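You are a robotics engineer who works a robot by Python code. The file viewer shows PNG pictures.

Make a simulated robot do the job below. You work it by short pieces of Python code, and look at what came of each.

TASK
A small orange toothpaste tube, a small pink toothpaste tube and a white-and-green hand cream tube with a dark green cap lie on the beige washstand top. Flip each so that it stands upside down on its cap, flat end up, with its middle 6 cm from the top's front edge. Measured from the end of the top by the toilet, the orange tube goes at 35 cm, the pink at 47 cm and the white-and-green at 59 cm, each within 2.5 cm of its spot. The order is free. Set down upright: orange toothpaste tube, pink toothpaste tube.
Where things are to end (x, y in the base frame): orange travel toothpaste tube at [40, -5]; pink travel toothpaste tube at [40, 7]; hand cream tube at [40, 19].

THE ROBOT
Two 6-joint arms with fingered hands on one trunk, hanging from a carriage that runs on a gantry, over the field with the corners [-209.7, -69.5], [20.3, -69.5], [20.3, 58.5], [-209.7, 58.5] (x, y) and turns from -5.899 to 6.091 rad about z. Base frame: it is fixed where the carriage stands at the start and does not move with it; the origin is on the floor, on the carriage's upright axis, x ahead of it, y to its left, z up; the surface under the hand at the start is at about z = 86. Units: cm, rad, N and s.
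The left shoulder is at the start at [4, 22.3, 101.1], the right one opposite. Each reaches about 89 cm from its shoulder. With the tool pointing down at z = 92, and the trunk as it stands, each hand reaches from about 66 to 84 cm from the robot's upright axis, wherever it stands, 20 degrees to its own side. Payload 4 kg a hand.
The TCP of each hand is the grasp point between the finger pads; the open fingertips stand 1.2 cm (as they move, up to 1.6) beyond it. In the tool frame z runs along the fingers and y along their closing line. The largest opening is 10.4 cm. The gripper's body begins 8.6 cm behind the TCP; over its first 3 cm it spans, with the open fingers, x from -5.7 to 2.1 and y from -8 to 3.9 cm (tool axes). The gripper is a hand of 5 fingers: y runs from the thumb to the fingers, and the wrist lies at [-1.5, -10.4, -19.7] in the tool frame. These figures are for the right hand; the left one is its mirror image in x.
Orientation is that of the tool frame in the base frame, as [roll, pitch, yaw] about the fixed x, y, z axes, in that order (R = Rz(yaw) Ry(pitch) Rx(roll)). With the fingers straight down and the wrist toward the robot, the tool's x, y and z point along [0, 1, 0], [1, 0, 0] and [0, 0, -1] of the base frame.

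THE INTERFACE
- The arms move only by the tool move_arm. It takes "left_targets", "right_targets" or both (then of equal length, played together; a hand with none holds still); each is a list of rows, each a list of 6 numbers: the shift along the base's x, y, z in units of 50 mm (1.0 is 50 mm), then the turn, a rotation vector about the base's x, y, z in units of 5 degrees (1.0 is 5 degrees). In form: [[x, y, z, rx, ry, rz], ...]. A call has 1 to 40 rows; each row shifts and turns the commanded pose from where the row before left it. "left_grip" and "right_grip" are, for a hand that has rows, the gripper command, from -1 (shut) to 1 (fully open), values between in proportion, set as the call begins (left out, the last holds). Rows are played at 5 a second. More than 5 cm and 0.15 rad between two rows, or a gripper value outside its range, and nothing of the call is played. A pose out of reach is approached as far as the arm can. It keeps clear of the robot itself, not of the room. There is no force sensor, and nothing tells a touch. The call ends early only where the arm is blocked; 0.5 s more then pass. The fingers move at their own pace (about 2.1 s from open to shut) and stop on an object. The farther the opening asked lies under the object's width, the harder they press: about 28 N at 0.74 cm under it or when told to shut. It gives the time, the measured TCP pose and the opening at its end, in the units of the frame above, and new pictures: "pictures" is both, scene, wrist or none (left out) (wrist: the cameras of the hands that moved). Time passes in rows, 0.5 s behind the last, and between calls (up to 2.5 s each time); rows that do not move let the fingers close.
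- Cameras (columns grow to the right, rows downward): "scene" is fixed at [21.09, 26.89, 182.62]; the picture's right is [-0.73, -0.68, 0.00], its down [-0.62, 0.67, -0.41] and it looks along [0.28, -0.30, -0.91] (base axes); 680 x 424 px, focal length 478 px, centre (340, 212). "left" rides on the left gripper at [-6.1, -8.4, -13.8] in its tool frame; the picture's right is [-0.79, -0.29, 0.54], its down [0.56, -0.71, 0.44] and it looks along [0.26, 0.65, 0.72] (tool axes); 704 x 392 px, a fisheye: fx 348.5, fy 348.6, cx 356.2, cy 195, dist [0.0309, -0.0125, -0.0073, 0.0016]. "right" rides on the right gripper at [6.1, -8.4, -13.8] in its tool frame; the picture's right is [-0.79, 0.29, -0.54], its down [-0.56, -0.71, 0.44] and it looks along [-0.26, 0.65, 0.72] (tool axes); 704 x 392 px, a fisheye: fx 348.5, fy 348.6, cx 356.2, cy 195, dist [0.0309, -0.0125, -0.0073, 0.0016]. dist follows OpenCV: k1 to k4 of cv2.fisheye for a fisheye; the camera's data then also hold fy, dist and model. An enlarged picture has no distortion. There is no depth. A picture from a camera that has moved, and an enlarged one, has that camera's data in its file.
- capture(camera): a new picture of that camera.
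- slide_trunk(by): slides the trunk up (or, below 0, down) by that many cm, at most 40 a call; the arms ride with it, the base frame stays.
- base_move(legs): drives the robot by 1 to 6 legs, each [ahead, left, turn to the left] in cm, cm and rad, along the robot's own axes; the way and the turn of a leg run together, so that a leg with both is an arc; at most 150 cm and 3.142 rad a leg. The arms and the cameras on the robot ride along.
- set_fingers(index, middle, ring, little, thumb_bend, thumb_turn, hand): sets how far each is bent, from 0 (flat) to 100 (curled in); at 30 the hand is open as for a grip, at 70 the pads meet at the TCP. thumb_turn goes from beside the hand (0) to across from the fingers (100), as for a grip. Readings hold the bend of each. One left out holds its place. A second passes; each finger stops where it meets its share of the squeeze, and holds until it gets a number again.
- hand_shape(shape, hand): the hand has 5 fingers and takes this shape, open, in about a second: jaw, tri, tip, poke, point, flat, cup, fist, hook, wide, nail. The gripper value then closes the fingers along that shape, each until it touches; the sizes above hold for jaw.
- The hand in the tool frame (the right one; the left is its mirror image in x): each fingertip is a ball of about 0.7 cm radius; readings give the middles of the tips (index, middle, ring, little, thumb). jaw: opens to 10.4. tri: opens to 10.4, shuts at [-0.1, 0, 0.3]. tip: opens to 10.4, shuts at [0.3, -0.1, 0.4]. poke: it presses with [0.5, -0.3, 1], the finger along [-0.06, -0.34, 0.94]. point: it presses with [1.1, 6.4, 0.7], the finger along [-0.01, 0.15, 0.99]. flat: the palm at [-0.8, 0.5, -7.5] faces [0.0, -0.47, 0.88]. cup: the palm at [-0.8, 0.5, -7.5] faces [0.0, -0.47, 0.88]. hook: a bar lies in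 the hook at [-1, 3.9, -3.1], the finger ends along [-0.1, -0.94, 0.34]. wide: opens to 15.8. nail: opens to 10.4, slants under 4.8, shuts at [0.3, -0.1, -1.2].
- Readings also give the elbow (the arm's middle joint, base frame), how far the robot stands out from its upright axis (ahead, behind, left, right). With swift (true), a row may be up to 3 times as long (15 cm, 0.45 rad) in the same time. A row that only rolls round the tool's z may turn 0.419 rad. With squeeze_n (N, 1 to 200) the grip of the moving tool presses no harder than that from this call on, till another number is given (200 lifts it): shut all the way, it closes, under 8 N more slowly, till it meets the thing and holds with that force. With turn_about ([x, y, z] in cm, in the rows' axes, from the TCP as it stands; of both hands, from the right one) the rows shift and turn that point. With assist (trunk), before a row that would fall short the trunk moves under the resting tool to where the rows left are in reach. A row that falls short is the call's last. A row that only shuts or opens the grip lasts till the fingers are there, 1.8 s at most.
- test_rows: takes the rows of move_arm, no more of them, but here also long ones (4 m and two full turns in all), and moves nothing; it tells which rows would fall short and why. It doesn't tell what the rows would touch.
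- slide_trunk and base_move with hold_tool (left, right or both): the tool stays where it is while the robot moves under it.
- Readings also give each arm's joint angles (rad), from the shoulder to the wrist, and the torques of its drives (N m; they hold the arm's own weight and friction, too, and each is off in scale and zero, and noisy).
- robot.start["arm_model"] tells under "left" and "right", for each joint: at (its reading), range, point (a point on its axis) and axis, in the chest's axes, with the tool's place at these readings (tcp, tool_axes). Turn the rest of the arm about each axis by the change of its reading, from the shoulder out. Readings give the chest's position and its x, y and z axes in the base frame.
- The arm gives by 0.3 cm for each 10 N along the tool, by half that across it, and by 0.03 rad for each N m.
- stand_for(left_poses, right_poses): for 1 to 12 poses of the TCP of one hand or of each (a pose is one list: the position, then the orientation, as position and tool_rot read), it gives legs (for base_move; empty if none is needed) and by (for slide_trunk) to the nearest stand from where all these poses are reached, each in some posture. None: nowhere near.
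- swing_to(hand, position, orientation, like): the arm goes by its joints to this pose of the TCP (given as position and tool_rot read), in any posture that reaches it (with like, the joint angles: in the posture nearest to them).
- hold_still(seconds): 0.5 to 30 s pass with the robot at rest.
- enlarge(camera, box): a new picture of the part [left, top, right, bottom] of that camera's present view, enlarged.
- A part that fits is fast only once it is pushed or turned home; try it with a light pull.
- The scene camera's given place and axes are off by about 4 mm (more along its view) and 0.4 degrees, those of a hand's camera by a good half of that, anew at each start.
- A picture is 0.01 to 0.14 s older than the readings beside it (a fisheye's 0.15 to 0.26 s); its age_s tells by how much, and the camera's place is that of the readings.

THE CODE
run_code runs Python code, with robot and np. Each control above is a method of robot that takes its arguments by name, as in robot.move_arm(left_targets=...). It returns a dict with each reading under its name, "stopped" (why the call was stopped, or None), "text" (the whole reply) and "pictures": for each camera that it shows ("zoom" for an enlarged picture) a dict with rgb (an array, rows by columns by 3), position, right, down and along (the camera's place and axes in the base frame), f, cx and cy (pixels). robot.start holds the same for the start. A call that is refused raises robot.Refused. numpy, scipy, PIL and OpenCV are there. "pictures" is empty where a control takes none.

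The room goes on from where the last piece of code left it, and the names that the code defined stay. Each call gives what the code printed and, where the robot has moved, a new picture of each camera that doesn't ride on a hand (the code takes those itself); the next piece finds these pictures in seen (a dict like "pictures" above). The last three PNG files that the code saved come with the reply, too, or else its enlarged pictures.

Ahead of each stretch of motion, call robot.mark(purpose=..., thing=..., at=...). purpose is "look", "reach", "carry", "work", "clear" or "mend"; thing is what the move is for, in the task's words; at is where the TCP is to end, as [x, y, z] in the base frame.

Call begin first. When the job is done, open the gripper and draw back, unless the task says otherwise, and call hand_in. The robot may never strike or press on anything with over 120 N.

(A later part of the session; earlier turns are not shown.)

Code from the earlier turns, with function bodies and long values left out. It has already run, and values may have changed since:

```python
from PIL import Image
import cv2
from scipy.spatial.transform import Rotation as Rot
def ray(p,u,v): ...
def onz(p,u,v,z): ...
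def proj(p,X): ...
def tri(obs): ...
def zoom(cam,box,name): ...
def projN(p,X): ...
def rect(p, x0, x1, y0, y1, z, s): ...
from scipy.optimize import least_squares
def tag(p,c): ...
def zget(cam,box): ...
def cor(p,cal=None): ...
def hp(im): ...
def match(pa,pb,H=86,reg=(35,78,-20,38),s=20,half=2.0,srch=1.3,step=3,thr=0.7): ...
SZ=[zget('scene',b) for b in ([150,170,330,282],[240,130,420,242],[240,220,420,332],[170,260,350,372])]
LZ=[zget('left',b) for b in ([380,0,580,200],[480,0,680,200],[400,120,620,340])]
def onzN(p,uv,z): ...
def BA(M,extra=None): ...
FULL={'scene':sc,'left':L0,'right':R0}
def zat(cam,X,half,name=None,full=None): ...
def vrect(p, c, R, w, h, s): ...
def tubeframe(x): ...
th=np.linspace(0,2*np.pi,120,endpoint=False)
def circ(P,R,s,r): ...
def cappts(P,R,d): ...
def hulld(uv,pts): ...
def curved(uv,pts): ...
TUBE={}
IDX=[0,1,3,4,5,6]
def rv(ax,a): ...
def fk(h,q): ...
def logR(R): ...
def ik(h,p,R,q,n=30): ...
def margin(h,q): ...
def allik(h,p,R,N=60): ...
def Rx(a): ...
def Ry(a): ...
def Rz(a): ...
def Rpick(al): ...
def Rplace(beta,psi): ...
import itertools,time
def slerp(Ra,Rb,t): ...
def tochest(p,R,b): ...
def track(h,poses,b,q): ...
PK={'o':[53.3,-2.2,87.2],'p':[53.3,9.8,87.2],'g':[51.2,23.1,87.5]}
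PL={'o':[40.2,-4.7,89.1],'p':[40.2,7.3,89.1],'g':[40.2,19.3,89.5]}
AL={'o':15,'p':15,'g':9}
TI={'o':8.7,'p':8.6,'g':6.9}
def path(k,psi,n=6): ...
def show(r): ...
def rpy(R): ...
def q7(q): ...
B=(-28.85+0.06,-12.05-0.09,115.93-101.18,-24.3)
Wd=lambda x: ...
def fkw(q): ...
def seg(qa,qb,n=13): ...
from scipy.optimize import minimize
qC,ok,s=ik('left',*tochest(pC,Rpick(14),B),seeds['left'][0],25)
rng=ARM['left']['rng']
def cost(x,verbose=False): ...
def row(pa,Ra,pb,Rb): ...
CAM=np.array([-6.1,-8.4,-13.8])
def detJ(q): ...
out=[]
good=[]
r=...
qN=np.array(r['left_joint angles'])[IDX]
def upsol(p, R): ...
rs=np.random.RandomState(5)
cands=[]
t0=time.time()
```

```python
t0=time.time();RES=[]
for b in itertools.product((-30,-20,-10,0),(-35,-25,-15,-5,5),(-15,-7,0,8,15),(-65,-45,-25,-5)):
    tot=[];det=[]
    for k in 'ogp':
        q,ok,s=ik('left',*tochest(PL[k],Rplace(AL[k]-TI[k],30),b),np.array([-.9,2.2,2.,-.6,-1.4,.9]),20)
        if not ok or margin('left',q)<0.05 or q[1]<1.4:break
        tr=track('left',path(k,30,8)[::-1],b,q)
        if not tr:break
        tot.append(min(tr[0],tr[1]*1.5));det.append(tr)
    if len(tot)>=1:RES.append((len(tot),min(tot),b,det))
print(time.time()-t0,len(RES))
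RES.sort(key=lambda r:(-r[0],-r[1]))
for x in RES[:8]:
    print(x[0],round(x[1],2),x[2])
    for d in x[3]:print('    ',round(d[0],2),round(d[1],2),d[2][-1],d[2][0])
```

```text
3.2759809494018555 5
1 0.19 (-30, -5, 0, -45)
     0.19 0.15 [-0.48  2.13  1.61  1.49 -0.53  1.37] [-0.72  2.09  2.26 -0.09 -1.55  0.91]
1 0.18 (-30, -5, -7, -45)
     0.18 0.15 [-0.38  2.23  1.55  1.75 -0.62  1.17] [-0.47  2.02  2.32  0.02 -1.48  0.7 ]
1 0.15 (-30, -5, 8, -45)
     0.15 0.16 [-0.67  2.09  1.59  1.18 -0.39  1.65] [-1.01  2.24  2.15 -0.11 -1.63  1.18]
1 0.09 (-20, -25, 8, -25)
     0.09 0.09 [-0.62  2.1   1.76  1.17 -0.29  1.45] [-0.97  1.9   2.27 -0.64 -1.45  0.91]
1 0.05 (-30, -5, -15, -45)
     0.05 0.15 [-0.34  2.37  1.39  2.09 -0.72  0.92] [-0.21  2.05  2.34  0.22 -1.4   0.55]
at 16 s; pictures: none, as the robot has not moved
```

```python
pcur=np.array([52,0,97.]);Rcur=fkw(good[3][1])[1];pcur=fkw(good[3][1])[0];print(pcur,r['left_position'])
pP=np.array([53.3,11,96.]);qP,ok,s=ik('left',*tochest(pP,Rpick(14),B),qC,25);print(qP)
def smin(q):
    p0,R0_,P,A=fk('left',q);J=np.vstack([np.cross(A,p0-P).T/30,A.T]);U,S,Vt=np.linalg.svd(J);return S[-1],U[:,-1],Vt[-1]
def pd(pa,Ra,pb,Rb):return np.hypot(np.linalg.norm(pa-pb),15*np.linalg.norm(logR(Ra@Rb.T)))
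def c2(q):
    p,R,P=fkw(q)
    return pd(pcur,Rcur,p,R)+pd(p,R,pP,Rpick(14))+3e3*detJ(q)**2+30*max(0,q[4]+0.6)**2*10+300*max(0,-1.0-q[4])**2+max(0,98-p[2])**2+max(0,p[1]-15)**2+100*max(0,q[2]-2.0)**2
s=minimize(c2,np.array([-.1,1.3,1.9,.2,-.8,1.2]),method='Nelder-Mead',options=dict(maxfev=2500));qF=s.x;pF,RF,_=fkw(qF)
print(s.fun,qF,pF,'\n',RF,detJ(qF));sv,U,Vn=smin(qF);print(sv,U,Vn)
def rows_from(poses,p0,R0):
    out=[]
    for p,R in poses:
        out.append(row(p0,R0,p,R));p0,R0=np.array(p),R
    return out
def tst(poses):
    t=robot.test_rows(left_targets=rows_from(poses,pcur,Rcur));return t.get('left hand would fall short')
pk=(np.array(PK['p']),Rpick(14))
print(tst([(pF,RF)]))
print(tst([(pF,RF),(pP,Rpick(14)),pk]))
```

```text
[52.  0. 97.] [51.95, -0.15, 96.95]
[ 0.91  0.6   1.17  0.52 -1.46  0.27]
27.070944656425752 [-0.14  1.42  1.94  0.62 -0.59  1.19] [43.62 11.64 99.01] 
 [[ 0.19  0.92  0.36]
 [ 0.95 -0.07 -0.31]
 [-0.26  0.4  -0.88]] 0.0010870856030283144
0.0006776694584419554 [ 0.92 -0.18 -0.15  0.1   0.26  0.12] [ 0.4  -0.42  0.05  0.29 -0.39 -0.65]
None
row 2, 3 (row 2: the arm can't take that pose from this posture; short by 2.7 cm and 0.105 rad; another posture of the arm reaches the last pose; with assist the robot looks for a place from which the rows are in reach)
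at 16 s; pictures: scene
```

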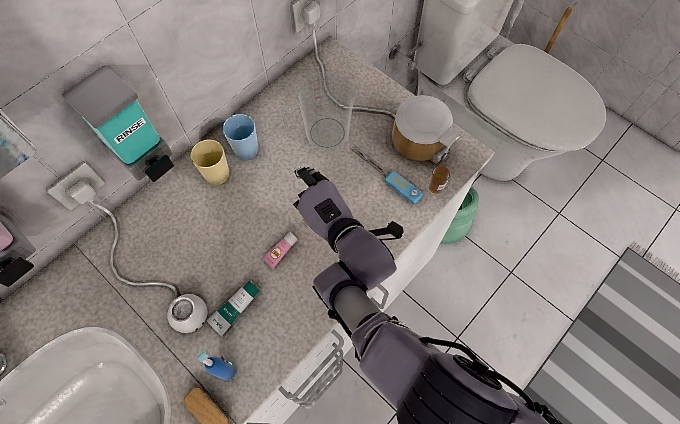

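```python
def gdet(q):return np.array([(detJ(q+1e-4*e)-detJ(q-1e-4*e))/2e-4 for e in np.eye(6)])
g=gdet(qF);tq=g-(g@Vn)*Vn;print(g,g@Vn,tq,np.linalg.norm(tq));tq/=np.linalg.norm(tq)
print('cart dir',fkw(qF+.1*tq)[0]-pF,np.degrees(logR(fkw(qF+.1*tq)[1]@RF.T)))
for a,b in((0,.1),(0,.2),(.1,.1),(.15,.15),(.2,.2),(.1,.25),(0,.35)):
    poses=[fkw(qF+tq*u)[:2] for u in np.linspace(-a,b,4)]+[(pP,Rpick(14)),pk]
    print(a,b,str(tst(poses))[:110])
```

```text
[ 0.   -0.71 -0.08  0.08  0.06  0.  ] 0.29432023855485273 [-0.12 -0.59 -0.1  -0.01  0.18  0.19] 0.659164640343598
cart dir [-0.67 -0.48 -3.18] [-6.2   2.8   1.32]
0 0.1 row 5, 6 (row 5: the arm can't take that pose from this posture; short by 2.9 cm and 0.105 rad; another postur
0 0.2 row 5, 6 (row 5: joint 6 at its end (1 is at the shoulder); short by 10.4 cm and 0.367 rad; another posture of
0.1 0.1 None
0.15 0.15 None
0.2 0.2 None
0.1 0.25 None
0 0.35 row 4, 5, 6 (row 4: joint 6 at its end (1 is at the shoulder); short by 3.9 cm and 0.14 rad; another posture o
at 16 s; pictures: scene
```

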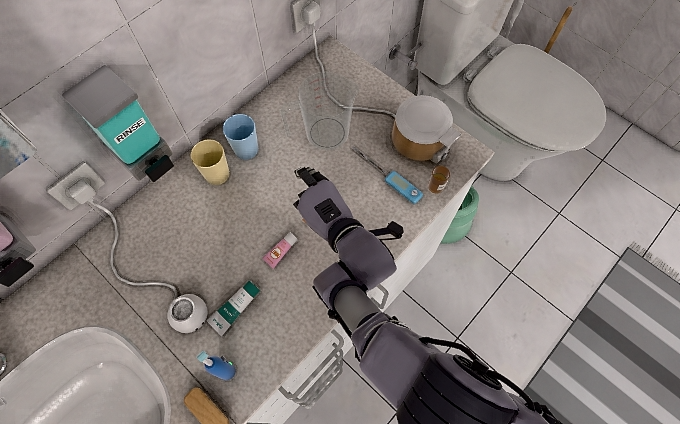

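```python
def dense(keys,p0,R0,dp=3.0,da=0.14):
    out=[]
    for kx in keys:
        p,R=np.array(kx[0],float),kx[1];d1=kx[2] if len(kx)>2 else dp;d2=kx[3] if len(kx)>3 else da
        n=max(1,int(np.ceil(max(np.linalg.norm(p-p0)/d1,np.linalg.norm(Rot.from_matrix(R@R0.T).as_rotvec())/d2))))
        out+=[(p0+(p-p0)*t,slerp(R0,R,t)) for t in np.arange(1,n+1)/n];p0,R0=p,R
    return out
pP=np.array([53.25,11.4,94.3])
qF2=qF+[0.04,0,0,0,0,0]
for a,b in((.12,.12),(.15,.15),(.18,.15)):
  for dx in(-.4,0,.4):
    gl=[fkw(qF2+tq*u)[:2] for u in np.linspace(-a,b,5)];gl=[(p+[dx,0,0],R) for p,R in gl]
    ps=dense(gl+[(pP,Rpick(14))],pcur,Rcur)
    print(a,b,dx,len(ps),gl[0][0],gl[-1][0],str(tst(ps+[pk]))[:100])
```

```text
0.12 0.12 -0.4 14 [ 44.24  11.88 105.01] [43.12 10.73 97.29] row 7, 8, 9, 10 (row 7: the arm can't take that pose from this posture; short by 1.9 cm and 0.07 rad
0.12 0.12 0 14 [ 44.64  11.88 105.01] [43.52 10.73 97.29] None
0.12 0.12 0.4 14 [ 45.04  11.88 105.01] [43.92 10.73 97.29] row 12, 13, 14, 15 (row 12: the arm can't take that pose from this posture; short by 2.5 cm and 0.10
0.15 0.15 -0.4 14 [ 44.31  11.98 105.99] [42.91 10.55 96.34] row 7, 8, 9 (row 7: the arm can't take that pose from this posture; short by 1.8 cm and 0.07 rad; an
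0.15 0.15 0 14 [ 44.71  11.98 105.99] [43.31 10.55 96.34] None
0.15 0.15 0.4 14 [ 45.11  11.98 105.99] [43.71 10.55 96.34] row 11, 12, 13, 14, 15 (row 11: the arm can't take that pose from this posture; short by 0.9 cm and 
0.18 0.15 -0.4 14 [ 44.36  12.07 106.97] [42.91 10.55 96.34] row 7, 8, 9 (row 7: the arm can't take that pose from this posture; short by 0.9 cm and 0.035 rad; a
0.18 0.15 0 14 [ 44.76  12.07 106.97] [43.31 10.55 96.34] row 12, 13, 14, 15 (row 12: the arm can't take that pose from this posture; short by 2.6 cm and 0.10
0.18 0.15 0.4 14 [ 45.16  12.07 106.97] [43.71 10.55 96.34] row 11, 12, 13, 14, 15 (row 11: the arm can't take that pose from this posture; short by 1.0 cm and
at 16 s; pictures: scene
```

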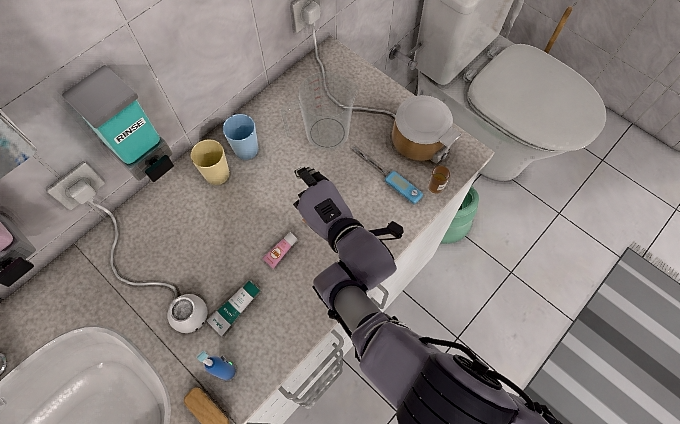

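```python
def glide(a,b,dx,n=5,e=0.0):
    us=np.linspace(-a,b,n)
    gl=[fkw(qF2+tq*u)[:2] for u in us];gl=[(p+[dx+(e if i==n-1 else 0),0,0],R) for i,(p,R) in enumerate(gl)]
    return dense(gl+[(pP,Rpick(14))],pcur,Rcur,3.0,0.145)
t0=time.time()
for a,b,n,e in((.12,.12,5,0),(.15,.15,5,0),(.15,.15,5,.6),(.1,.16,5,.6),(.06,.16,4,.5),(.12,.18,6,.6)):
    s=''
    for dx in np.arange(-.5,.41,.1):
        s+='+' if tst(glide(a,b,dx,n,e)+[pk]) is None else '.'
    print(a,b,n,e,s,round(time.time()-t0))
```

```text
0.12 0.12 5 0 ...+++.... 2
0.15 0.15 5 0 ....++.... 4
0.15 0.15 5 0.6 ....++.... 6
0.1 0.16 5 0.6 ....++.... 8
0.06 0.16 4 0.5 ....++.... 10
0.12 0.18 6 0.6 ...+++.... 11
at 16 s; pictures: scene
```

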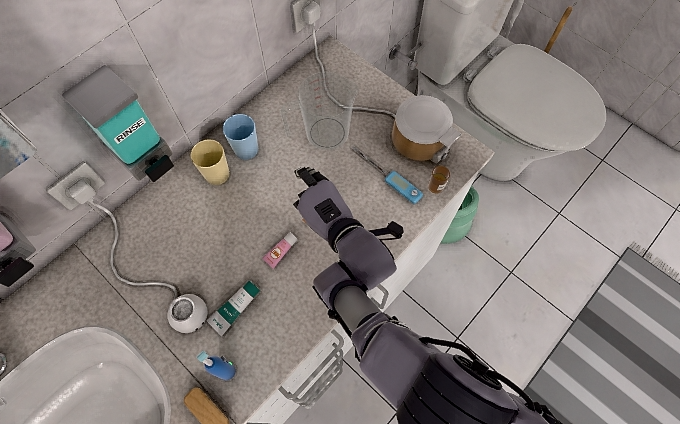

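```python
CMD={'p':pcur.copy(),'R':Rcur.copy()}
def play(ps,grip=None,**kw):
    rows=rows_from(ps,CMD['p'],CMD['R'])
    if grip is not None:kw['left_grip']=grip
    r=robot.move_arm(left_targets=rows,**kw)
    CMD['p'],CMD['R']=np.array(ps[-1][0],float),ps[-1][1]
    Rm=Rot.from_euler('xyz',r['left_tool_rot']).as_matrix()
    print('stopped',r['stopped'],'| t',r['t'],'pos',r['left_position'],'err',np.array(r['left_position'])-CMD['p'],np.degrees(logR(Rm@CMD['R'].T)),'gap',r['left_finger_gap'],'q',r['left_joint angles'])
    return r
ps=glide(.12,.12,-.1)
robot.mark(purpose='reach',thing='pink toothpaste tube',at=[53.25,9.7,87.4])
r=play(ps[:-3],grip=0.0)
if r['stopped'] is None and r['left_joint angles'][1]<1.2:
    r=play(ps[-3:],pictures='wrist');show(r)
    Image.fromarray(r['pictures']['left']['rgb']).save('w.png')
else:print(r['text'])
```

```text
stopped None | t 18.6 pos [45.81, 10.71, 96.43] err [-0.06 -0.19 -0.11] [0.28 0.04 0.09] gap 5.11 q [0.248, 1.005, 0.0, 1.82, 0.787, -0.976, 0.763]
stopped None | t 19.8 pos [53.23, 11.21, 94.25] err [-0.02 -0.19 -0.05] [ 0.13 -0.2   0.06] gap 5.14 q [0.876, 0.604, 0.0, 1.178, 0.524, -1.422, 0.267]
stopped None
t 19.8
left_position [53.23, 11.21, 94.25]
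left_tool_rot [3.138, 0.242, 1.571]
left_finger_gap 5.14
left_shape tri
left_bend [50.0, 50.0, 95.0, 96.0, 51.0, 100.0]
left_fingertips [[-0.82, 3.31, 0.38], [1.02, 3.39, 0.43], [2.6, -0.67, -5.51], [4.21, -0.98, -6.13], [0.04, -3.41, 0.33]]
left_joint angles [0.876, 0.604, 0.0, 1.178, 0.524, -1.422, 0.267]
left_joint torques [18.08, 8.17, -0.19, 6.67, -0.74, 0.75, 0.09]
robot x, y, heading [-29.04, -12.04, -0.427]
chest position [-28.89, -12.08, 115.95]
at 20 s; pictures: scene, w.png
```

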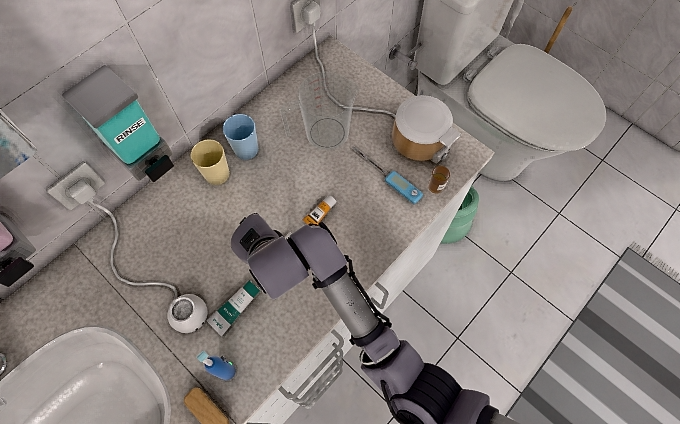

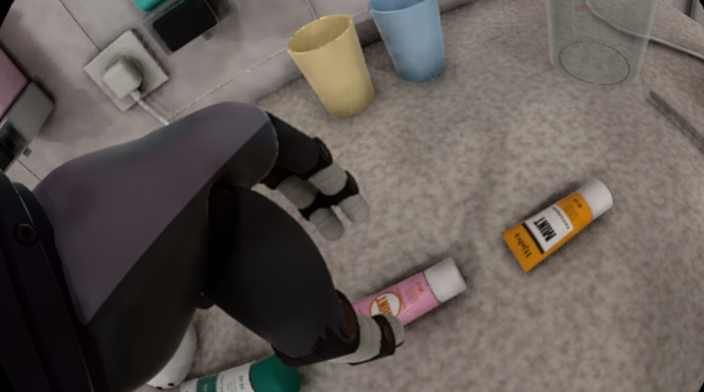

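```python
def cap_left():
    p=tag(robot.capture(camera='left')['pictures']['left'],'left');FULL['left']=p;return p
def toolpose(r):return np.array(r['left_position']),Rot.from_euler('xyz',r['left_tool_rot']).as_matrix()
def draw(V,T,r=None,name=None):
    im=V['rgb'].copy();q=cor(V) if 'cam' in V else V
    def pl(X,c,closed=True):cv2.polylines(im,[np.round((projN(q,X)-.5)*8).astype(np.int32)],closed,c,1,cv2.LINE_AA,3)
    if T is not None:
        P,R=T['P'],T['R']
        pl(circ(P,R,0.05,T['r']-.03),(0,255,0));pl(circ(P,R,T['lc'],T['r']),(0,255,0))
        E=P+T['L']*R[:,2];pl(np.array([E+T['cw']*R[:,0],E-T['cw']*R[:,0]]),(0,255,255),False)
    if r is not None:
        p,R=toolpose(r)
        for f in np.array(r['left_fingertips'])[[0,1,4]]:
            c=p+R@f;a=c-q['position'];a/=np.linalg.norm(a);u=np.cross(a,[0,0,1]);u/=np.linalg.norm(u);v=np.cross(a,u)
            pl(c+.7*(np.outer(np.cos(th),u)+np.outer(np.sin(th),v)),(255,255,0))
    if name:Image.fromarray(im).save(name+'.png')
    return im
L1=cap_left()
w1=zget('left',[290,160,500,370]);draw(w1,TUBE['p'],r,'w1')
w2=zget('left',[430,110,660,340]);draw(w2,TUBE['o'],None,'w2')
w3=zget('left',[360,60,590,290])
M1=[]
for pa in SZ[:3]+LZ[:2]:
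    for pb in (w1,w2,w3):
        m=match(pa,pb,reg=(42,76,-16,22),step=2.5)
        if m:M1.append((pa,pb,np.array([k[0] for k in m]),np.array([k[1] for k in m])))
def fitpose(M1):
    def res(x):
        out=[]
        for pa,pb,ua,ub in M1:
            q=cor(pb);Rr=Rot.from_rotvec(np.radians(x[3:])).as_matrix();q=dict(q,position=q['position']+x[:3],right=Rr@q['right'],down=Rr@q['down'],along=Rr@q['along'])
            out.append((onzN(cor(pa),ua,86.0)-onzN(q,ub,86.0))[:,:2].ravel()/.03)
        return np.concatenate(out)
    s=least_squares(res,np.zeros(6),loss='soft_l1');print('n',len(s.fun)//2,'pose correction',s.x,'rms',np.sqrt(np.mean(s.fun**2)),'mean shift',res(np.zeros(6)).reshape(-1,2).mean(0)*.03);return s.x
x1=fitpose(M1)
FULL['scene']=tag(robot.capture(camera='scene')['pictures']['scene'],'scene')
s1=zget('scene',[190,190,400,390]);Image.fromarray(s1['rgb']).save('s1.png')
```

```text
n 156 pose correction [-0.02  0.01 -0.06 -0.28  0.01 -0.19] rms 0.2984723040387962 mean shift [-0.07 -0.16]
at 20 s; pictures: w1.png, w2.png, s1.png
```

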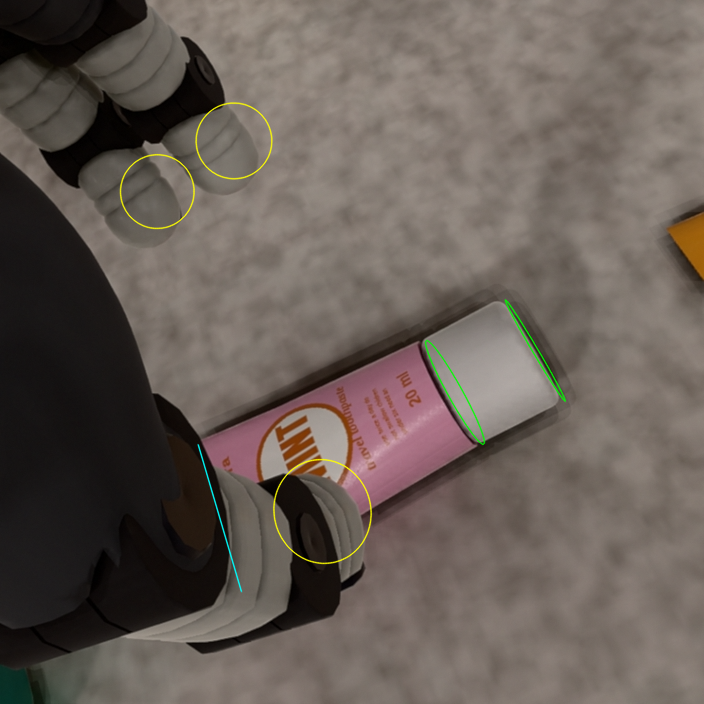

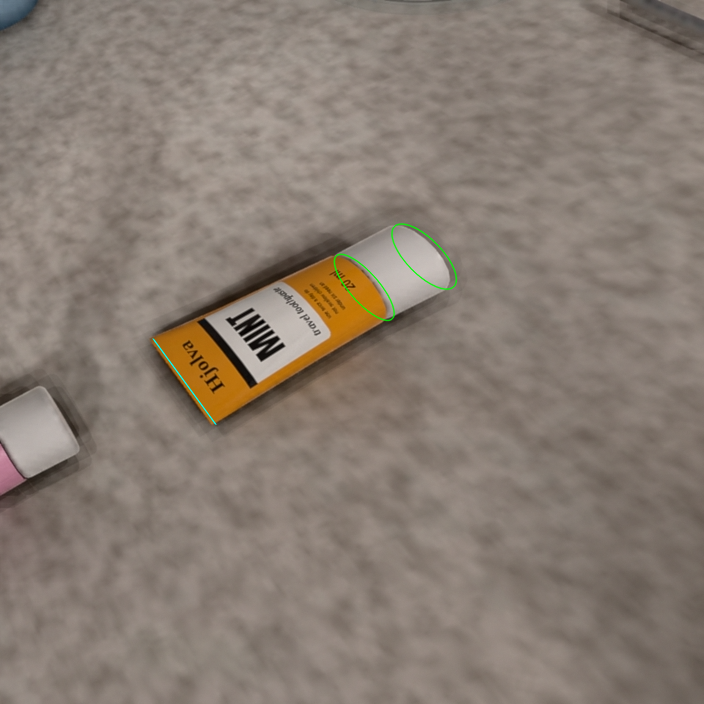

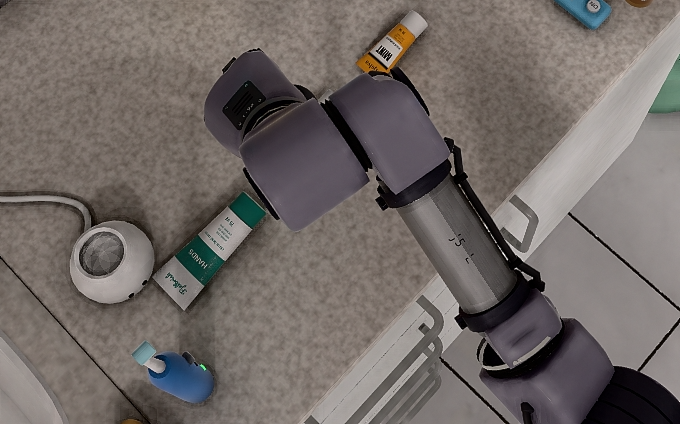

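```python
CMD['p']=CMD['p']+[-0.04,-0.18,-0.07]
def go(keys,grip=None,dp=3.0,da=0.145,**kw):
    return play(dense(keys,CMD['p'],CMD['R'],dp,da),grip,**kw)
gp=np.array([53.3,9.95,87.5]);Rg=Rpick(14)
robot.mark(purpose='reach',thing='pink toothpaste tube',at=list(map(float,gp)))
r=go([(gp-1.5*Rg[:,2],Rg,2.0),(gp,Rg,0.8)])
r=play([(gp,Rg)],grip=-1,squeeze_n=10);show(r)
L2=cap_left();w1=zget('left',[270,150,480,360]);draw(w1,TUBE['p'],r,'w1')
```

```text
stopped None | t 21.3 pos [53.28, 10.14, 87.45] err [-0.02  0.19 -0.05] [0.19 0.03 0.06] gap 5.14 q [0.782, 0.562, 0.0, 1.134, 0.506, -1.286, 0.264]
stopped None | t 23.4 pos [53.29, 10.14, 87.49] err [-0.01  0.19 -0.01] [ 0.19 -0.09  0.09] gap 2.13 q [0.782, 0.564, 0.0, 1.134, 0.506, -1.286, 0.264]
stopped None
t 23.4
left_position [53.29, 10.14, 87.49]
left_tool_rot [3.14, 0.241, 1.572]
left_finger_gap 2.13
left_shape tri
left_bend [63.0, 63.0, 99.0, 99.0, 60.0, 100.0]
left_fingertips [[-0.67, 1.68, 0.42], [0.96, 1.74, 0.34], [2.57, -0.74, -6.1], [4.12, -1.02, -6.58], [0.0, -2.0, 0.29]]
left_joint angles [0.782, 0.564, 0.0, 1.134, 0.506, -1.286, 0.264]
left_joint torques [18.04, 9.23, -0.13, 6.39, -0.64, 0.63, 0.05]
robot x, y, heading [-29.04, -12.03, -0.427]
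chest position [-28.91, -12.08, 115.95]
at 23 s; pictures: scene, w1.png
```

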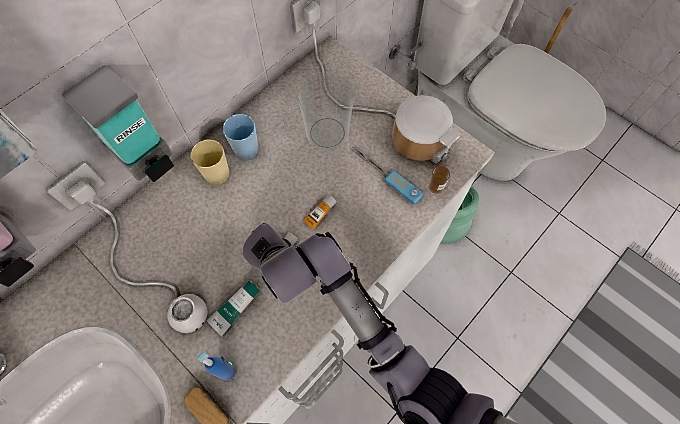

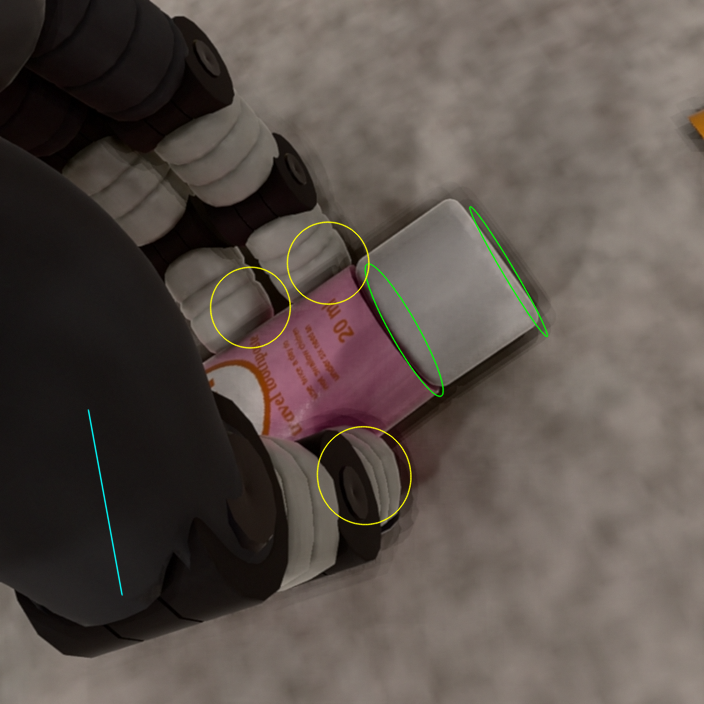

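```python
CMD['p']=CMD['p']+[0,0.15,0]
SPH=np.array([[-.8,2.5,.4,.8],[1,2.5,.4,.8],[0,-2.8,.3,.8],[-1.3,3.5,-3,1.1],[-1.3,3,-7,1.2],[0,-4.5,-3,1.2],[-.3,-5,-7,2.1],[1.7,-1,-10,4.1],[4.6,1.5,-4,1.2],[4.4,2,-8,1.4],[1.5,-5.5,-13.5,3.5],[1.5,-10.4,-19.7,5.8],[-6.1,-8.4,-13.8,2.5],[-3.5,-8,-14.5,1.5]])
STAND={}
def clear(ps,skip=None):
    out={}
    for p,R in ps:
        C=p+SPH[:,:3]@R.T
        d=np.hypot(np.maximum(0,34.2-C[:,0]),np.maximum(0,C[:,2]-86))-SPH[:,3]
        for nm,dd in(('top/tips',d[:3]),('top/hand',d[3:12]),('top/cam',d[12:])):out[nm]=min(out.get(nm,99),dd.min())
        obs={'brush':(43,34.4,100,1.6),'brushhead':(43,34.4,107.5,.8),'charger':(57,32.5,90.8,4.0)};obs.update(STAND)
        for nm,(x,y,z,rad) in obs.items():
            if nm==skip:continue
            dd=np.hypot(np.maximum(0,np.hypot(C[:,0]-x,C[:,1]-y)-rad),np.maximum(0,C[:,2]-z))-SPH[:,3]
            out[nm]=min(out.get(nm,99),dd.min())
    return {k:round(float(v),1) for k,v in out.items()}
def bez(P,t):
    P=[np.array(x,float) for x in P]
    while len(P)>1:P=[a+(b-a)*t for a,b in zip(P[:-1],P[1:])]
    return P[0]
def sm(t,a=0,b=1):
    u=np.clip((t-a)/(b-a),0,1);return .5*u+.5*u*u*(3-2*u)
def curve(P,Ra,Rb,n,a=0,b=1):return [(bez(P,t),slerp(Ra,Rb,sm(t,a,b))) for t in np.arange(1,n+1)/n]
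def check(ps,skip=None):
    rows=np.array(rows_from(ps,CMD['p'],CMD['R']))
    print('rows',len(rows),'max step',(np.linalg.norm(rows[:,:3],axis=1).max()*5).round(2),np.radians(np.linalg.norm(rows[:,3:],axis=1).max()*5).round(3),clear(ps,skip))
    tr=track('left',ps,B,np.array(r['left_joint angles'])[IDX]);print('track',None if tr is None else (round(tr[0],2),round(tr[1],2),tr[2][-1]))
    t=robot.test_rows(left_targets=rows.tolist()).get('left hand would fall short');print('test',t);return t is None and tr is not None
Rh=Rplace(14-8.6,40);ph=np.array([40.2,7.3,91.8]);p0=CMD['p']
ps=curve([p0,p0+[0,0,9],ph+[3,0,6],ph],CMD['R'],Rh,20,.08,.97)
robot.mark(purpose='carry',thing='pink toothpaste tube',at=[40.2,7.3,89.3])
if check(ps):
    r=play(ps);show(r)
    L3=cap_left();w1=zget('left',[270,150,480,360]);Image.fromarray(w1['rgb']).save('w1.png')
    FULL['scene']=tag(robot.capture(camera='scene')['pictures']['scene'],'scene');s1=zat('scene',ph,36,'s1')
```

```text
rows 20 max step 1.29 0.132 {'top/tips': 1.4, 'top/hand': 3.7, 'top/cam': 7.4, 'brush': 12.3, 'brushhead': 11.5, 'charger': 11.8}
track (np.float64(0.58), np.float64(0.25), array([ 0.04,  0.26,  1.87, -0.71, -0.68, -0.61]))
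test None
stopped None | t 28.4 pos [40.33, 7.4, 91.89] err [0.13 0.1  0.09] [-0.07 -0.49 -0.2 ] gap 2.27 q [0.04, 0.26, 0.0, 1.868, -0.721, -0.668, -0.592]
stopped None
t 28.4
left_position [40.33, 7.4, 91.89]
left_tool_rot [3.069, -1.482, 0.767]
left_finger_gap 2.27
left_shape tri
left_bend [64.0, 63.0, 100.0, 100.0, 60.0, 100.0]
left_fingertips [[-0.72, 1.55, 0.28], [0.96, 1.74, 0.34], [2.69, -0.4, -6.52], [4.35, -0.67, -7.09], [0.0, -2.0, 0.29]]
left_joint angles [0.04, 0.26, 0.0, 1.868, -0.721, -0.668, -0.592]
left_joint torques [10.12, 5.91, -0.08, 7.18, -0.94, 0.69, 0.18]
robot x, y, heading [-29.04, -12.03, -0.427]
chest position [-28.91, -12.06, 115.95]
at 28 s; pictures: scene, w1.png, s1.png
```

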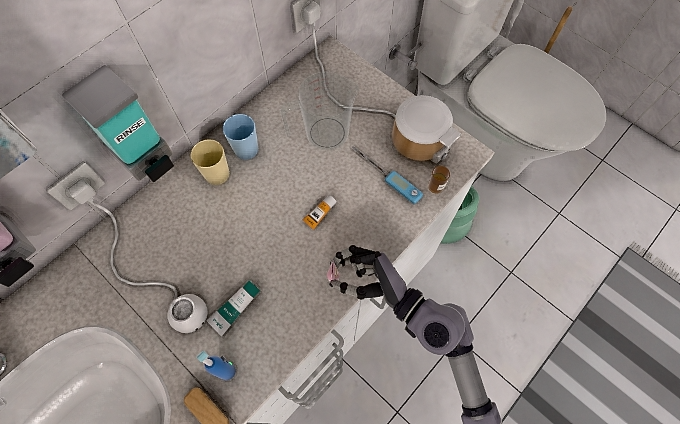

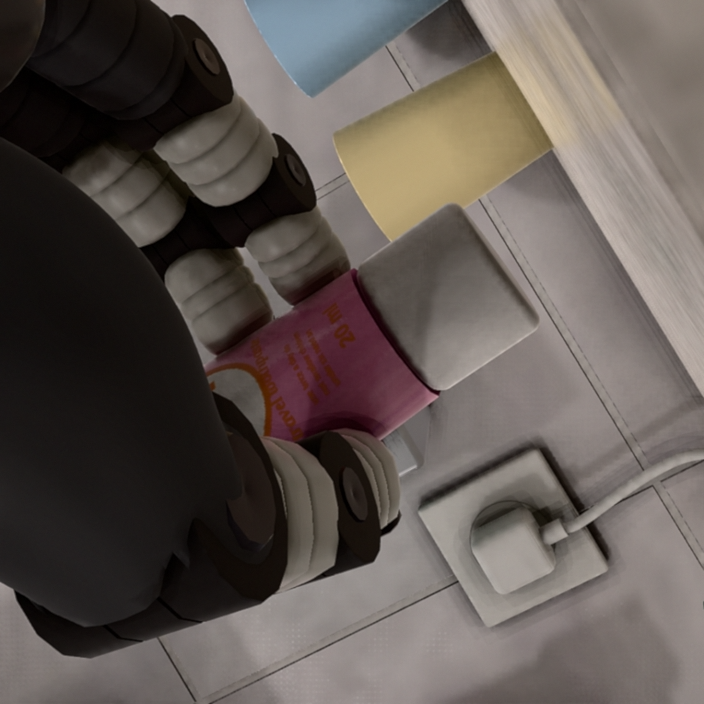

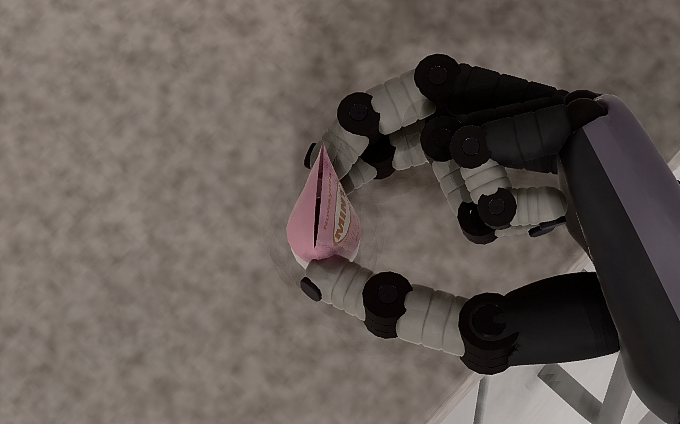

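```python
def fit_held(k,views,P0,R0,pr=8):
    T=TUBE[k]
    def res(x):
        P=P0+x[:3];R=Rot.from_rotvec(x[3:6]).as_matrix()@R0;o_=[]
        for V,o in views:
            q=cor(V)
            if V['cam']=='scene':q=dict(q,position=q['position']+x[6:9])
            sc_=q['f']/((P-q['position'])@q['along'])*.025
            if 'cr' in o:
                E=[projN(q,P+T['L']*R[:,2]+s*T['cw']*R[:,0]) for s in(1,-1)]
                for u in o['cr']:o_+=list(min((e-np.array(u) for e in E),key=np.linalg.norm)/sc_)
            if 'cap' in o:o_+=list(hulld(projN(q,cappts(P,R,T)),o['cap'])/sc_)
            if 'sh' in o:o_+=list(curved(projN(q,circ(P,R,T['lc'],T['r']+.02)),o['sh'])/sc_)
        return np.r_[o_,x[6:9]/.12,x[:3]/.6,np.degrees(x[3:6])/pr]
    s=least_squares(res,np.zeros(9),loss='soft_l1');x=s.x
    P=P0+x[:3];R=Rot.from_rotvec(x[3:6]).as_matrix()@R0
    sd=np.sqrt(np.diag(np.linalg.inv(s.jac.T@s.jac)))
    print('P',P,'axis',R[:,2].round(3),'tilt deg',np.degrees(np.arccos(R[2,2])).round(1),'shift',x[:3],'scene off',x[6:],'rms',np.sqrt(np.mean(s.fun**2)).round(2),'sd',sd[:3],np.degrees(sd[3:6]))
    return dict(T,P=P,R=R)
def carried(T,pg,Rg,pn,Rn):return pn+Rn@Rg.T@(T['P']-pg),Rn@Rg.T@T['R']
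pn,Rn=toolpose(r)
P0,R0_=carried(TUBE['p'],np.array([53.29,10.0,87.49]),Rpick(13.8),pn,Rn);print(P0,R0_[:,2])
Th=fit_held('p',[(w1,dict(cap=[(380,252),(430,217),(470,374),(520,339),(475,222),(500,262),(528,302)],sh=[(369,300),(395,350),(420,379)])),(s1,dict(cr=[(323,146),(316,248)],cap=[(287,228),(361,222)]))],P0,R0_)
draw(w1,Th,None,'w1');draw(s1,Th,None,'s1');print(pn-Th['P'])
w2=zget('left',[400,40,640,280]);Image.fromarray(w2['rgb']).save('w2.png')
```

```text
[40.73  7.75 88.63] [-0.01  0.01  1.  ]
P [40.73  7.53 88.45] axis [-0.07  0.09  0.99] tilt deg 6.4 shift [ 0.01 -0.21 -0.18] scene off [ 0.01 -0.16  0.03] rms 1.69 sd [0.1  0.02 0.02] [0.86 0.66 0.54]
[-0.4  -0.13  3.44]
at 28 s; pictures: w1.png, s1.png, w2.png
```

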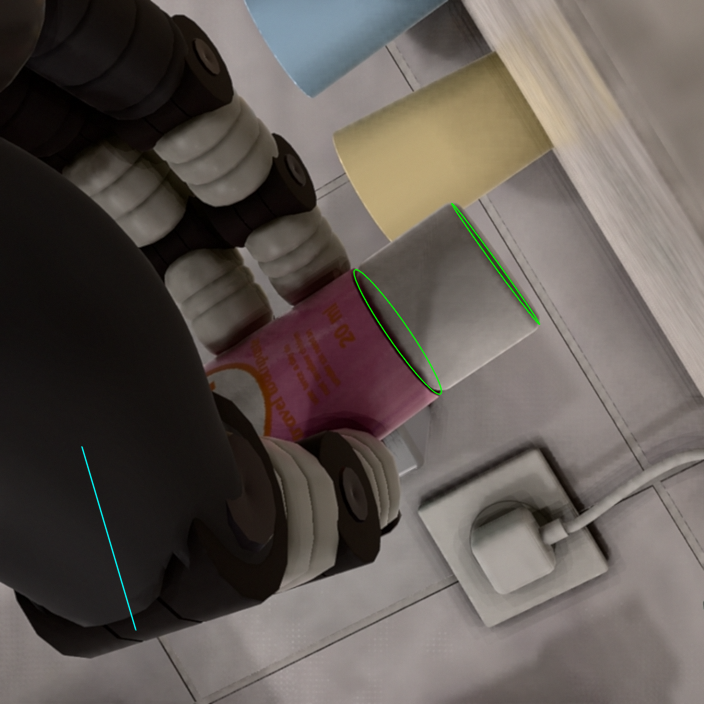

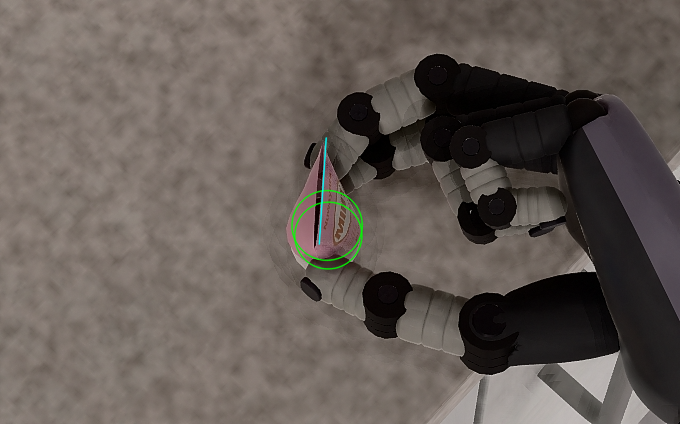

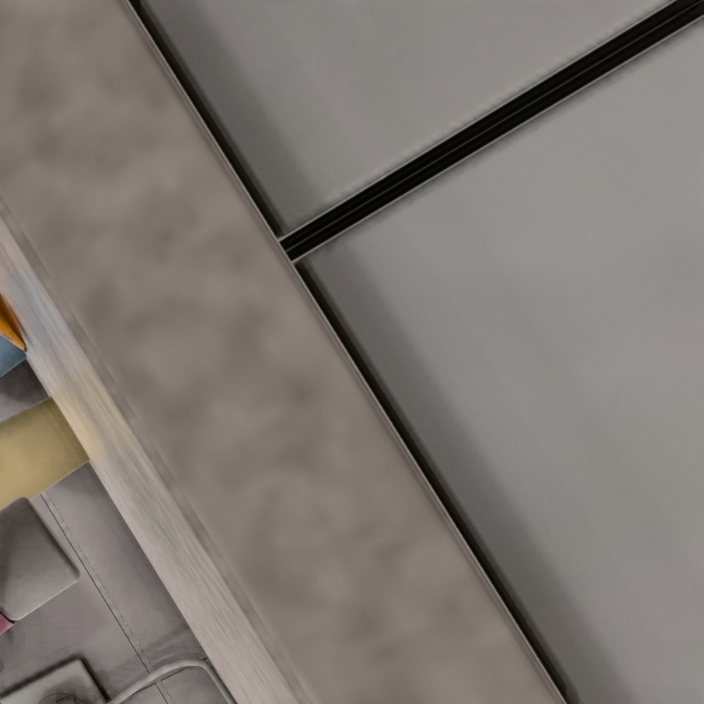

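```python
def onx(p,u,v,x):
    o,d=ray(p,u,v);return o+d*(x-o[0])/d[0]
q=cor(w2);print(q['position'],[onx(q,u,v,34.2) for u,v in[(2,200),(150,447),(303,702)]])
print('lower edge',[onx(q,u,v,34.2) for u,v in[(128,2),(555,702)]])
V=vrect(zget('left',[330,100,560,330]),Th['P']+[0,0,-.5],[0,0,1],700,560,70)
im=V['rgb'].copy()
for X,c in(([[34.2,-5,86],[34.2,20,86]],(255,0,0)),([Th['P'],Th['P']+[0,0,4]],(0,255,0)),([Th['P'],Th['P']+4*Th['R'][:,2]],(255,255,0))):
    u=projN(V,np.array(X,float));cv2.line(im,tuple(np.round(u[0]).astype(int).tolist()),tuple(np.round(u[1]).astype(int).tolist()),c,1,cv2.LINE_AA)
Image.fromarray(im).save('v.png')
```

```text
[23.86  4.57 87.04] [array([34.2 ,  1.82, 86.03]), array([34.2 ,  5.96, 86.07]), array([34.2 , 10.16, 86.11])]
lower edge [array([34.2 ,  0.54, 83.26]), array([34.2 , 11.57, 83.35])]
at 28 s; pictures: v.png
```

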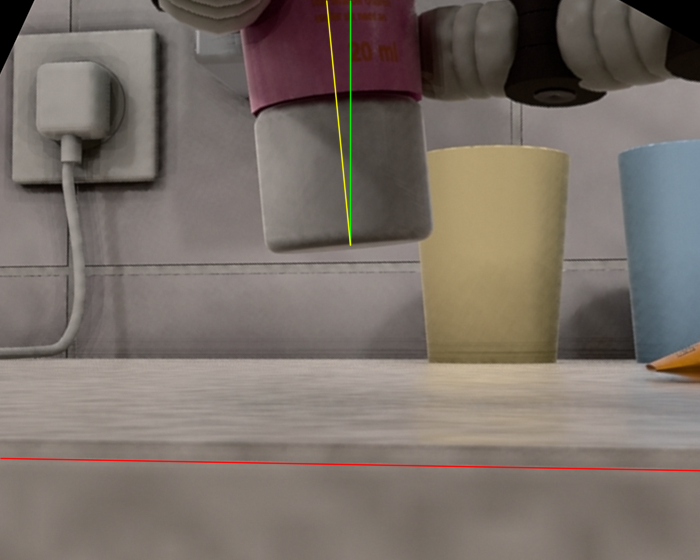

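```python
def place_pose(Pcap,axis,pn,target,gap):
    a=np.array(axis,float);a/=np.linalg.norm(a);w=np.cross(a,[0,0,1]);dR=Rot.from_rotvec(w/np.linalg.norm(w)*np.arccos(a[2])).as_matrix()
    off=Pcap-pn;cap_cmd=CMD['p']+off
    cap_new=cap_cmd+[target[0]-Pcap[0],target[1]-Pcap[1],-gap]
    return cap_new-dR@off,dR@CMD['R']
pp,Rp=place_pose(Th['P'],[-.06,.077,1],pn,(40.2,7.3),2.33)
ps=dense([(pp+[0,0,.8],Rp,.8,.04),(pp+[0,0,.2],Rp,.35),(pp,Rp,.25)],CMD['p'],CMD['R'])
robot.mark(purpose='carry',thing='pink toothpaste tube',at=list(map(float,pp)))
if check(ps):
    r=play(ps);show(r)
    L4=cap_left();w1=zget('left',[270,150,480,360]);Image.fromarray(w1['rgb']).save('w1.png')
    FULL['scene']=tag(robot.capture(camera='scene')['pictures']['scene'],'scene');s1=zat('scene',pp,36,'s1')
```

```text
rows 6 max step 0.55 0.032 {'top/tips': 1.6, 'top/hand': 1.0, 'top/cam': 8.1, 'brush': 22.9, 'brushhead': 23.7, 'charger': 24.7}
track (np.float64(0.62), np.float64(0.25), array([ 0.04,  0.21,  1.85, -0.71, -0.69, -0.71]))
test None
stopped None | t 29.9 pos [39.85, 6.86, 89.52] err [-0.02  0.06  0.05] [ 0.03 -0.24 -0.01] gap 2.27 q [0.038, 0.213, 0.0, 1.843, -0.712, -0.686, -0.709]
stopped None
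t 29.9
left_position [39.85, 6.86, 89.52]
left_tool_rot [-2.311, -1.442, -0.128]
left_finger_gap 2.27
left_shape tri
left_bend [64.0, 63.0, 100.0, 100.0, 60.0, 100.0]
left_fingertips [[-0.72, 1.55, 0.28], [0.96, 1.74, 0.34], [2.69, -0.4, -6.52], [4.35, -0.67, -7.09], [0.0, -2.0, 0.29]]
left_joint angles [0.038, 0.213, 0.0, 1.843, -0.712, -0.686, -0.709]
left_joint torques [9.05, 4.26, 0.1, 6.55, -0.88, 0.51, 0.19]
robot x, y, heading [-29.04, -12.03, -0.427]
chest position [-28.92, -12.07, 115.95]
at 30 s; pictures: scene, w1.png, s1.png
```

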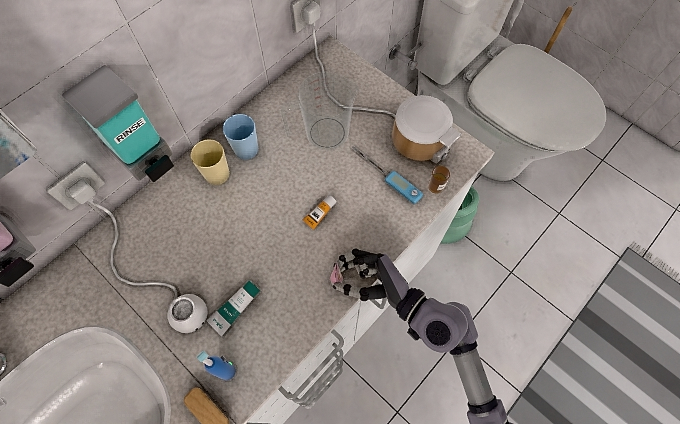

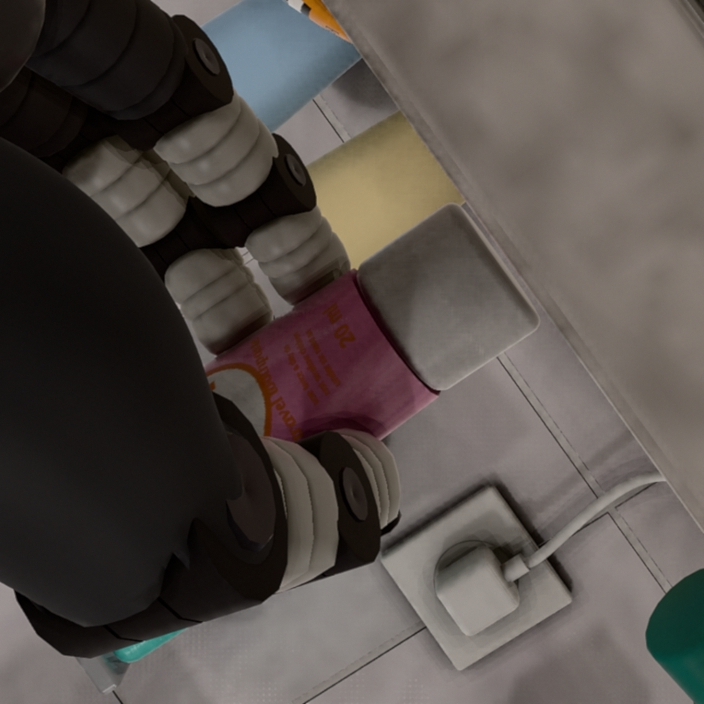

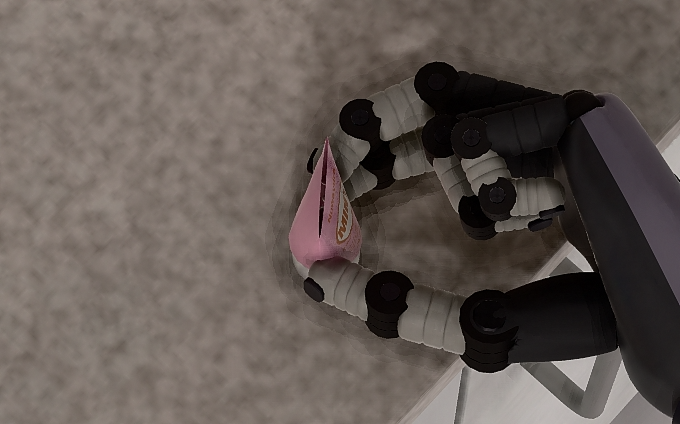

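```python
pn2,Rn2=toolpose(r)
Pc,Rc=carried(Th,pn,Rn,pn2,Rn2);print(Pc,Rc[:,2])
def sideview(Pc,name='v',s=70):
    z_=zat('left',Pc,105)
    V=vrect(z_,Pc+[0,0,.3],[0,0,1],700,560,s);im=V['rgb'].copy()
    for z in(85.8,86.0,86.2):
        u=projN(V,np.array([[34.4,Pc[1]-3.6,z],[34.4,Pc[1]-2.8,z]]));cv2.line(im,tuple(np.round(u[0]).astype(int).tolist()),tuple(np.round(u[1]).astype(int).tolist()),(255,0,0),1,cv2.LINE_AA)
    Image.fromarray(im).save(name+'.png');print('cam',V['position']);return V
V=sideview(Pc)
```

```text
[40.03  7.27 86.08] [-0.    0.01  1.  ]
cam [23.27  4.42 85.52]
at 30 s; pictures: v.png
```

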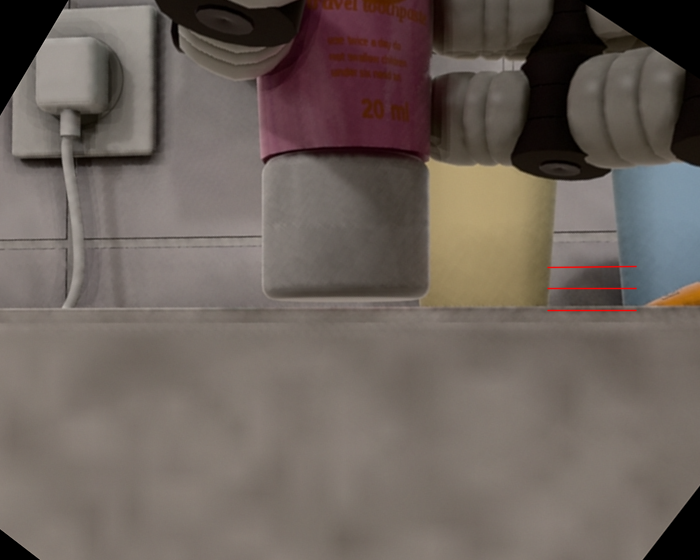

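```python
r=play([(CMD['p']+[0,0,-.3],CMD['R'])]);print(r['left_joint torques'],r['left_tool_rot'])
cap_left();Pc,Rc=carried(Th,pn,Rn,*toolpose(r));print(Pc);V=sideview(Pc)
```

```text
stopped None | t 30.4 pos [39.93, 6.89, 89.44] err [0.06 0.09 0.27] [ 0.01 -0.53 -0.13] gap 2.22 q [0.037, 0.213, 0.0, 1.838, -0.721, -0.679, -0.7]
[7.08, 3.66, -0.1, 5.01, -0.12, 0.08, 0.31] [-2.309, -1.447, -0.132]
[40.13  7.3  86.  ]
cam [23.21  4.4  85.45]
at 30 s; pictures: scene, v.png
```

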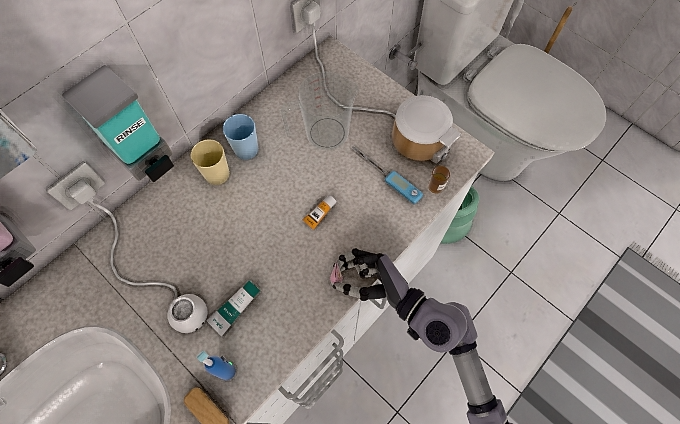

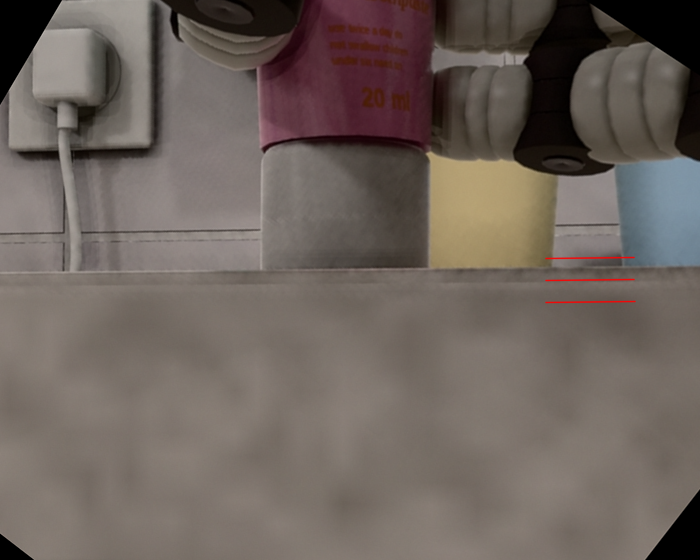

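```python
STAND['pink']=(40.15,7.3,94.1,1.75)
def away(p0,R0,pre,Rn_,n=20,h=11,back=5.0):
    zb=R0[:,2].copy();zb[2]=0;zb/=np.linalg.norm(zb)
    p1=p0-zb*3.6+[0,0,1.6]
    first=[(p0-zb*1.0+[0,0,.4],R0),(p0-zb*2.3+[0,0,.9],R0),(p1,R0)]
    return first,curve([p1,p1-zb*back*.6+[0,0,h],np.array(pre)+[-8,0,10],pre],R0,Rn_,n,.03,.95)
go_=np.array([53.3,-2.1,87.5]);Rg=Rpick(14);pre=go_-7*Rg[:,2]
first,rest=away(CMD['p'],CMD['R'],pre,Rg)
SPH[:3,1]=[3.6,3.6,-3.6]
print(clear(first),clear(rest));ok=check(first+rest)
if ok:
    robot.mark(purpose='clear',thing='pink toothpaste tube',at=list(map(float,first[-1][0])))
    r=play([(CMD['p'],CMD['R'])],grip=0.08)
    r=play(first)
    FULL['scene']=tag(robot.capture(camera='scene')['pictures']['scene'],'scene');s1=zat('scene',[40.2,7.3,90],36,'s1')
    L5=cap_left();Image.fromarray(L5['rgb']).save('w.png')
```

```text
{'top/tips': 1.6, 'top/hand': 1.1, 'top/cam': 9.2, 'brush': 23.6, 'brushhead': 24.4, 'charger': 26.0, 'pink': 1.0} {'top/tips': 4.4, 'top/hand': 4.0, 'top/cam': 11.7, 'brush': 24.2, 'brushhead': 22.5, 'charger': 23.2, 'pink': 2.8}
rows 23 max step 1.86 0.13 {'top/tips': 1.6, 'top/hand': 1.1, 'top/cam': 9.2, 'brush': 23.6, 'brushhead': 22.5, 'charger': 23.2, 'pink': 1.0}
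track (np.float64(0.29), np.float64(0.26), array([ 0.93,  0.36,  1.18,  0.28, -1.45,  0.35]))
test None
stopped None | t 32.1 pos [39.85, 6.87, 89.23] err [-0.02  0.07  0.06] [-0.08 -0.23 -0.  ] gap 5.51 q [0.037, 0.213, 0.0, 1.836, -0.719, -0.679, -0.698]
stopped None | t 33.1 pos [37.01, 4.46, 90.85] err [-0.13 -0.    0.08] [-0.08 -0.23 -0.  ] gap 5.54 q [0.019, 0.093, 0.0, 1.946, -0.731, -0.726, -0.834]
at 33 s; pictures: scene, s1.png, w.png
```

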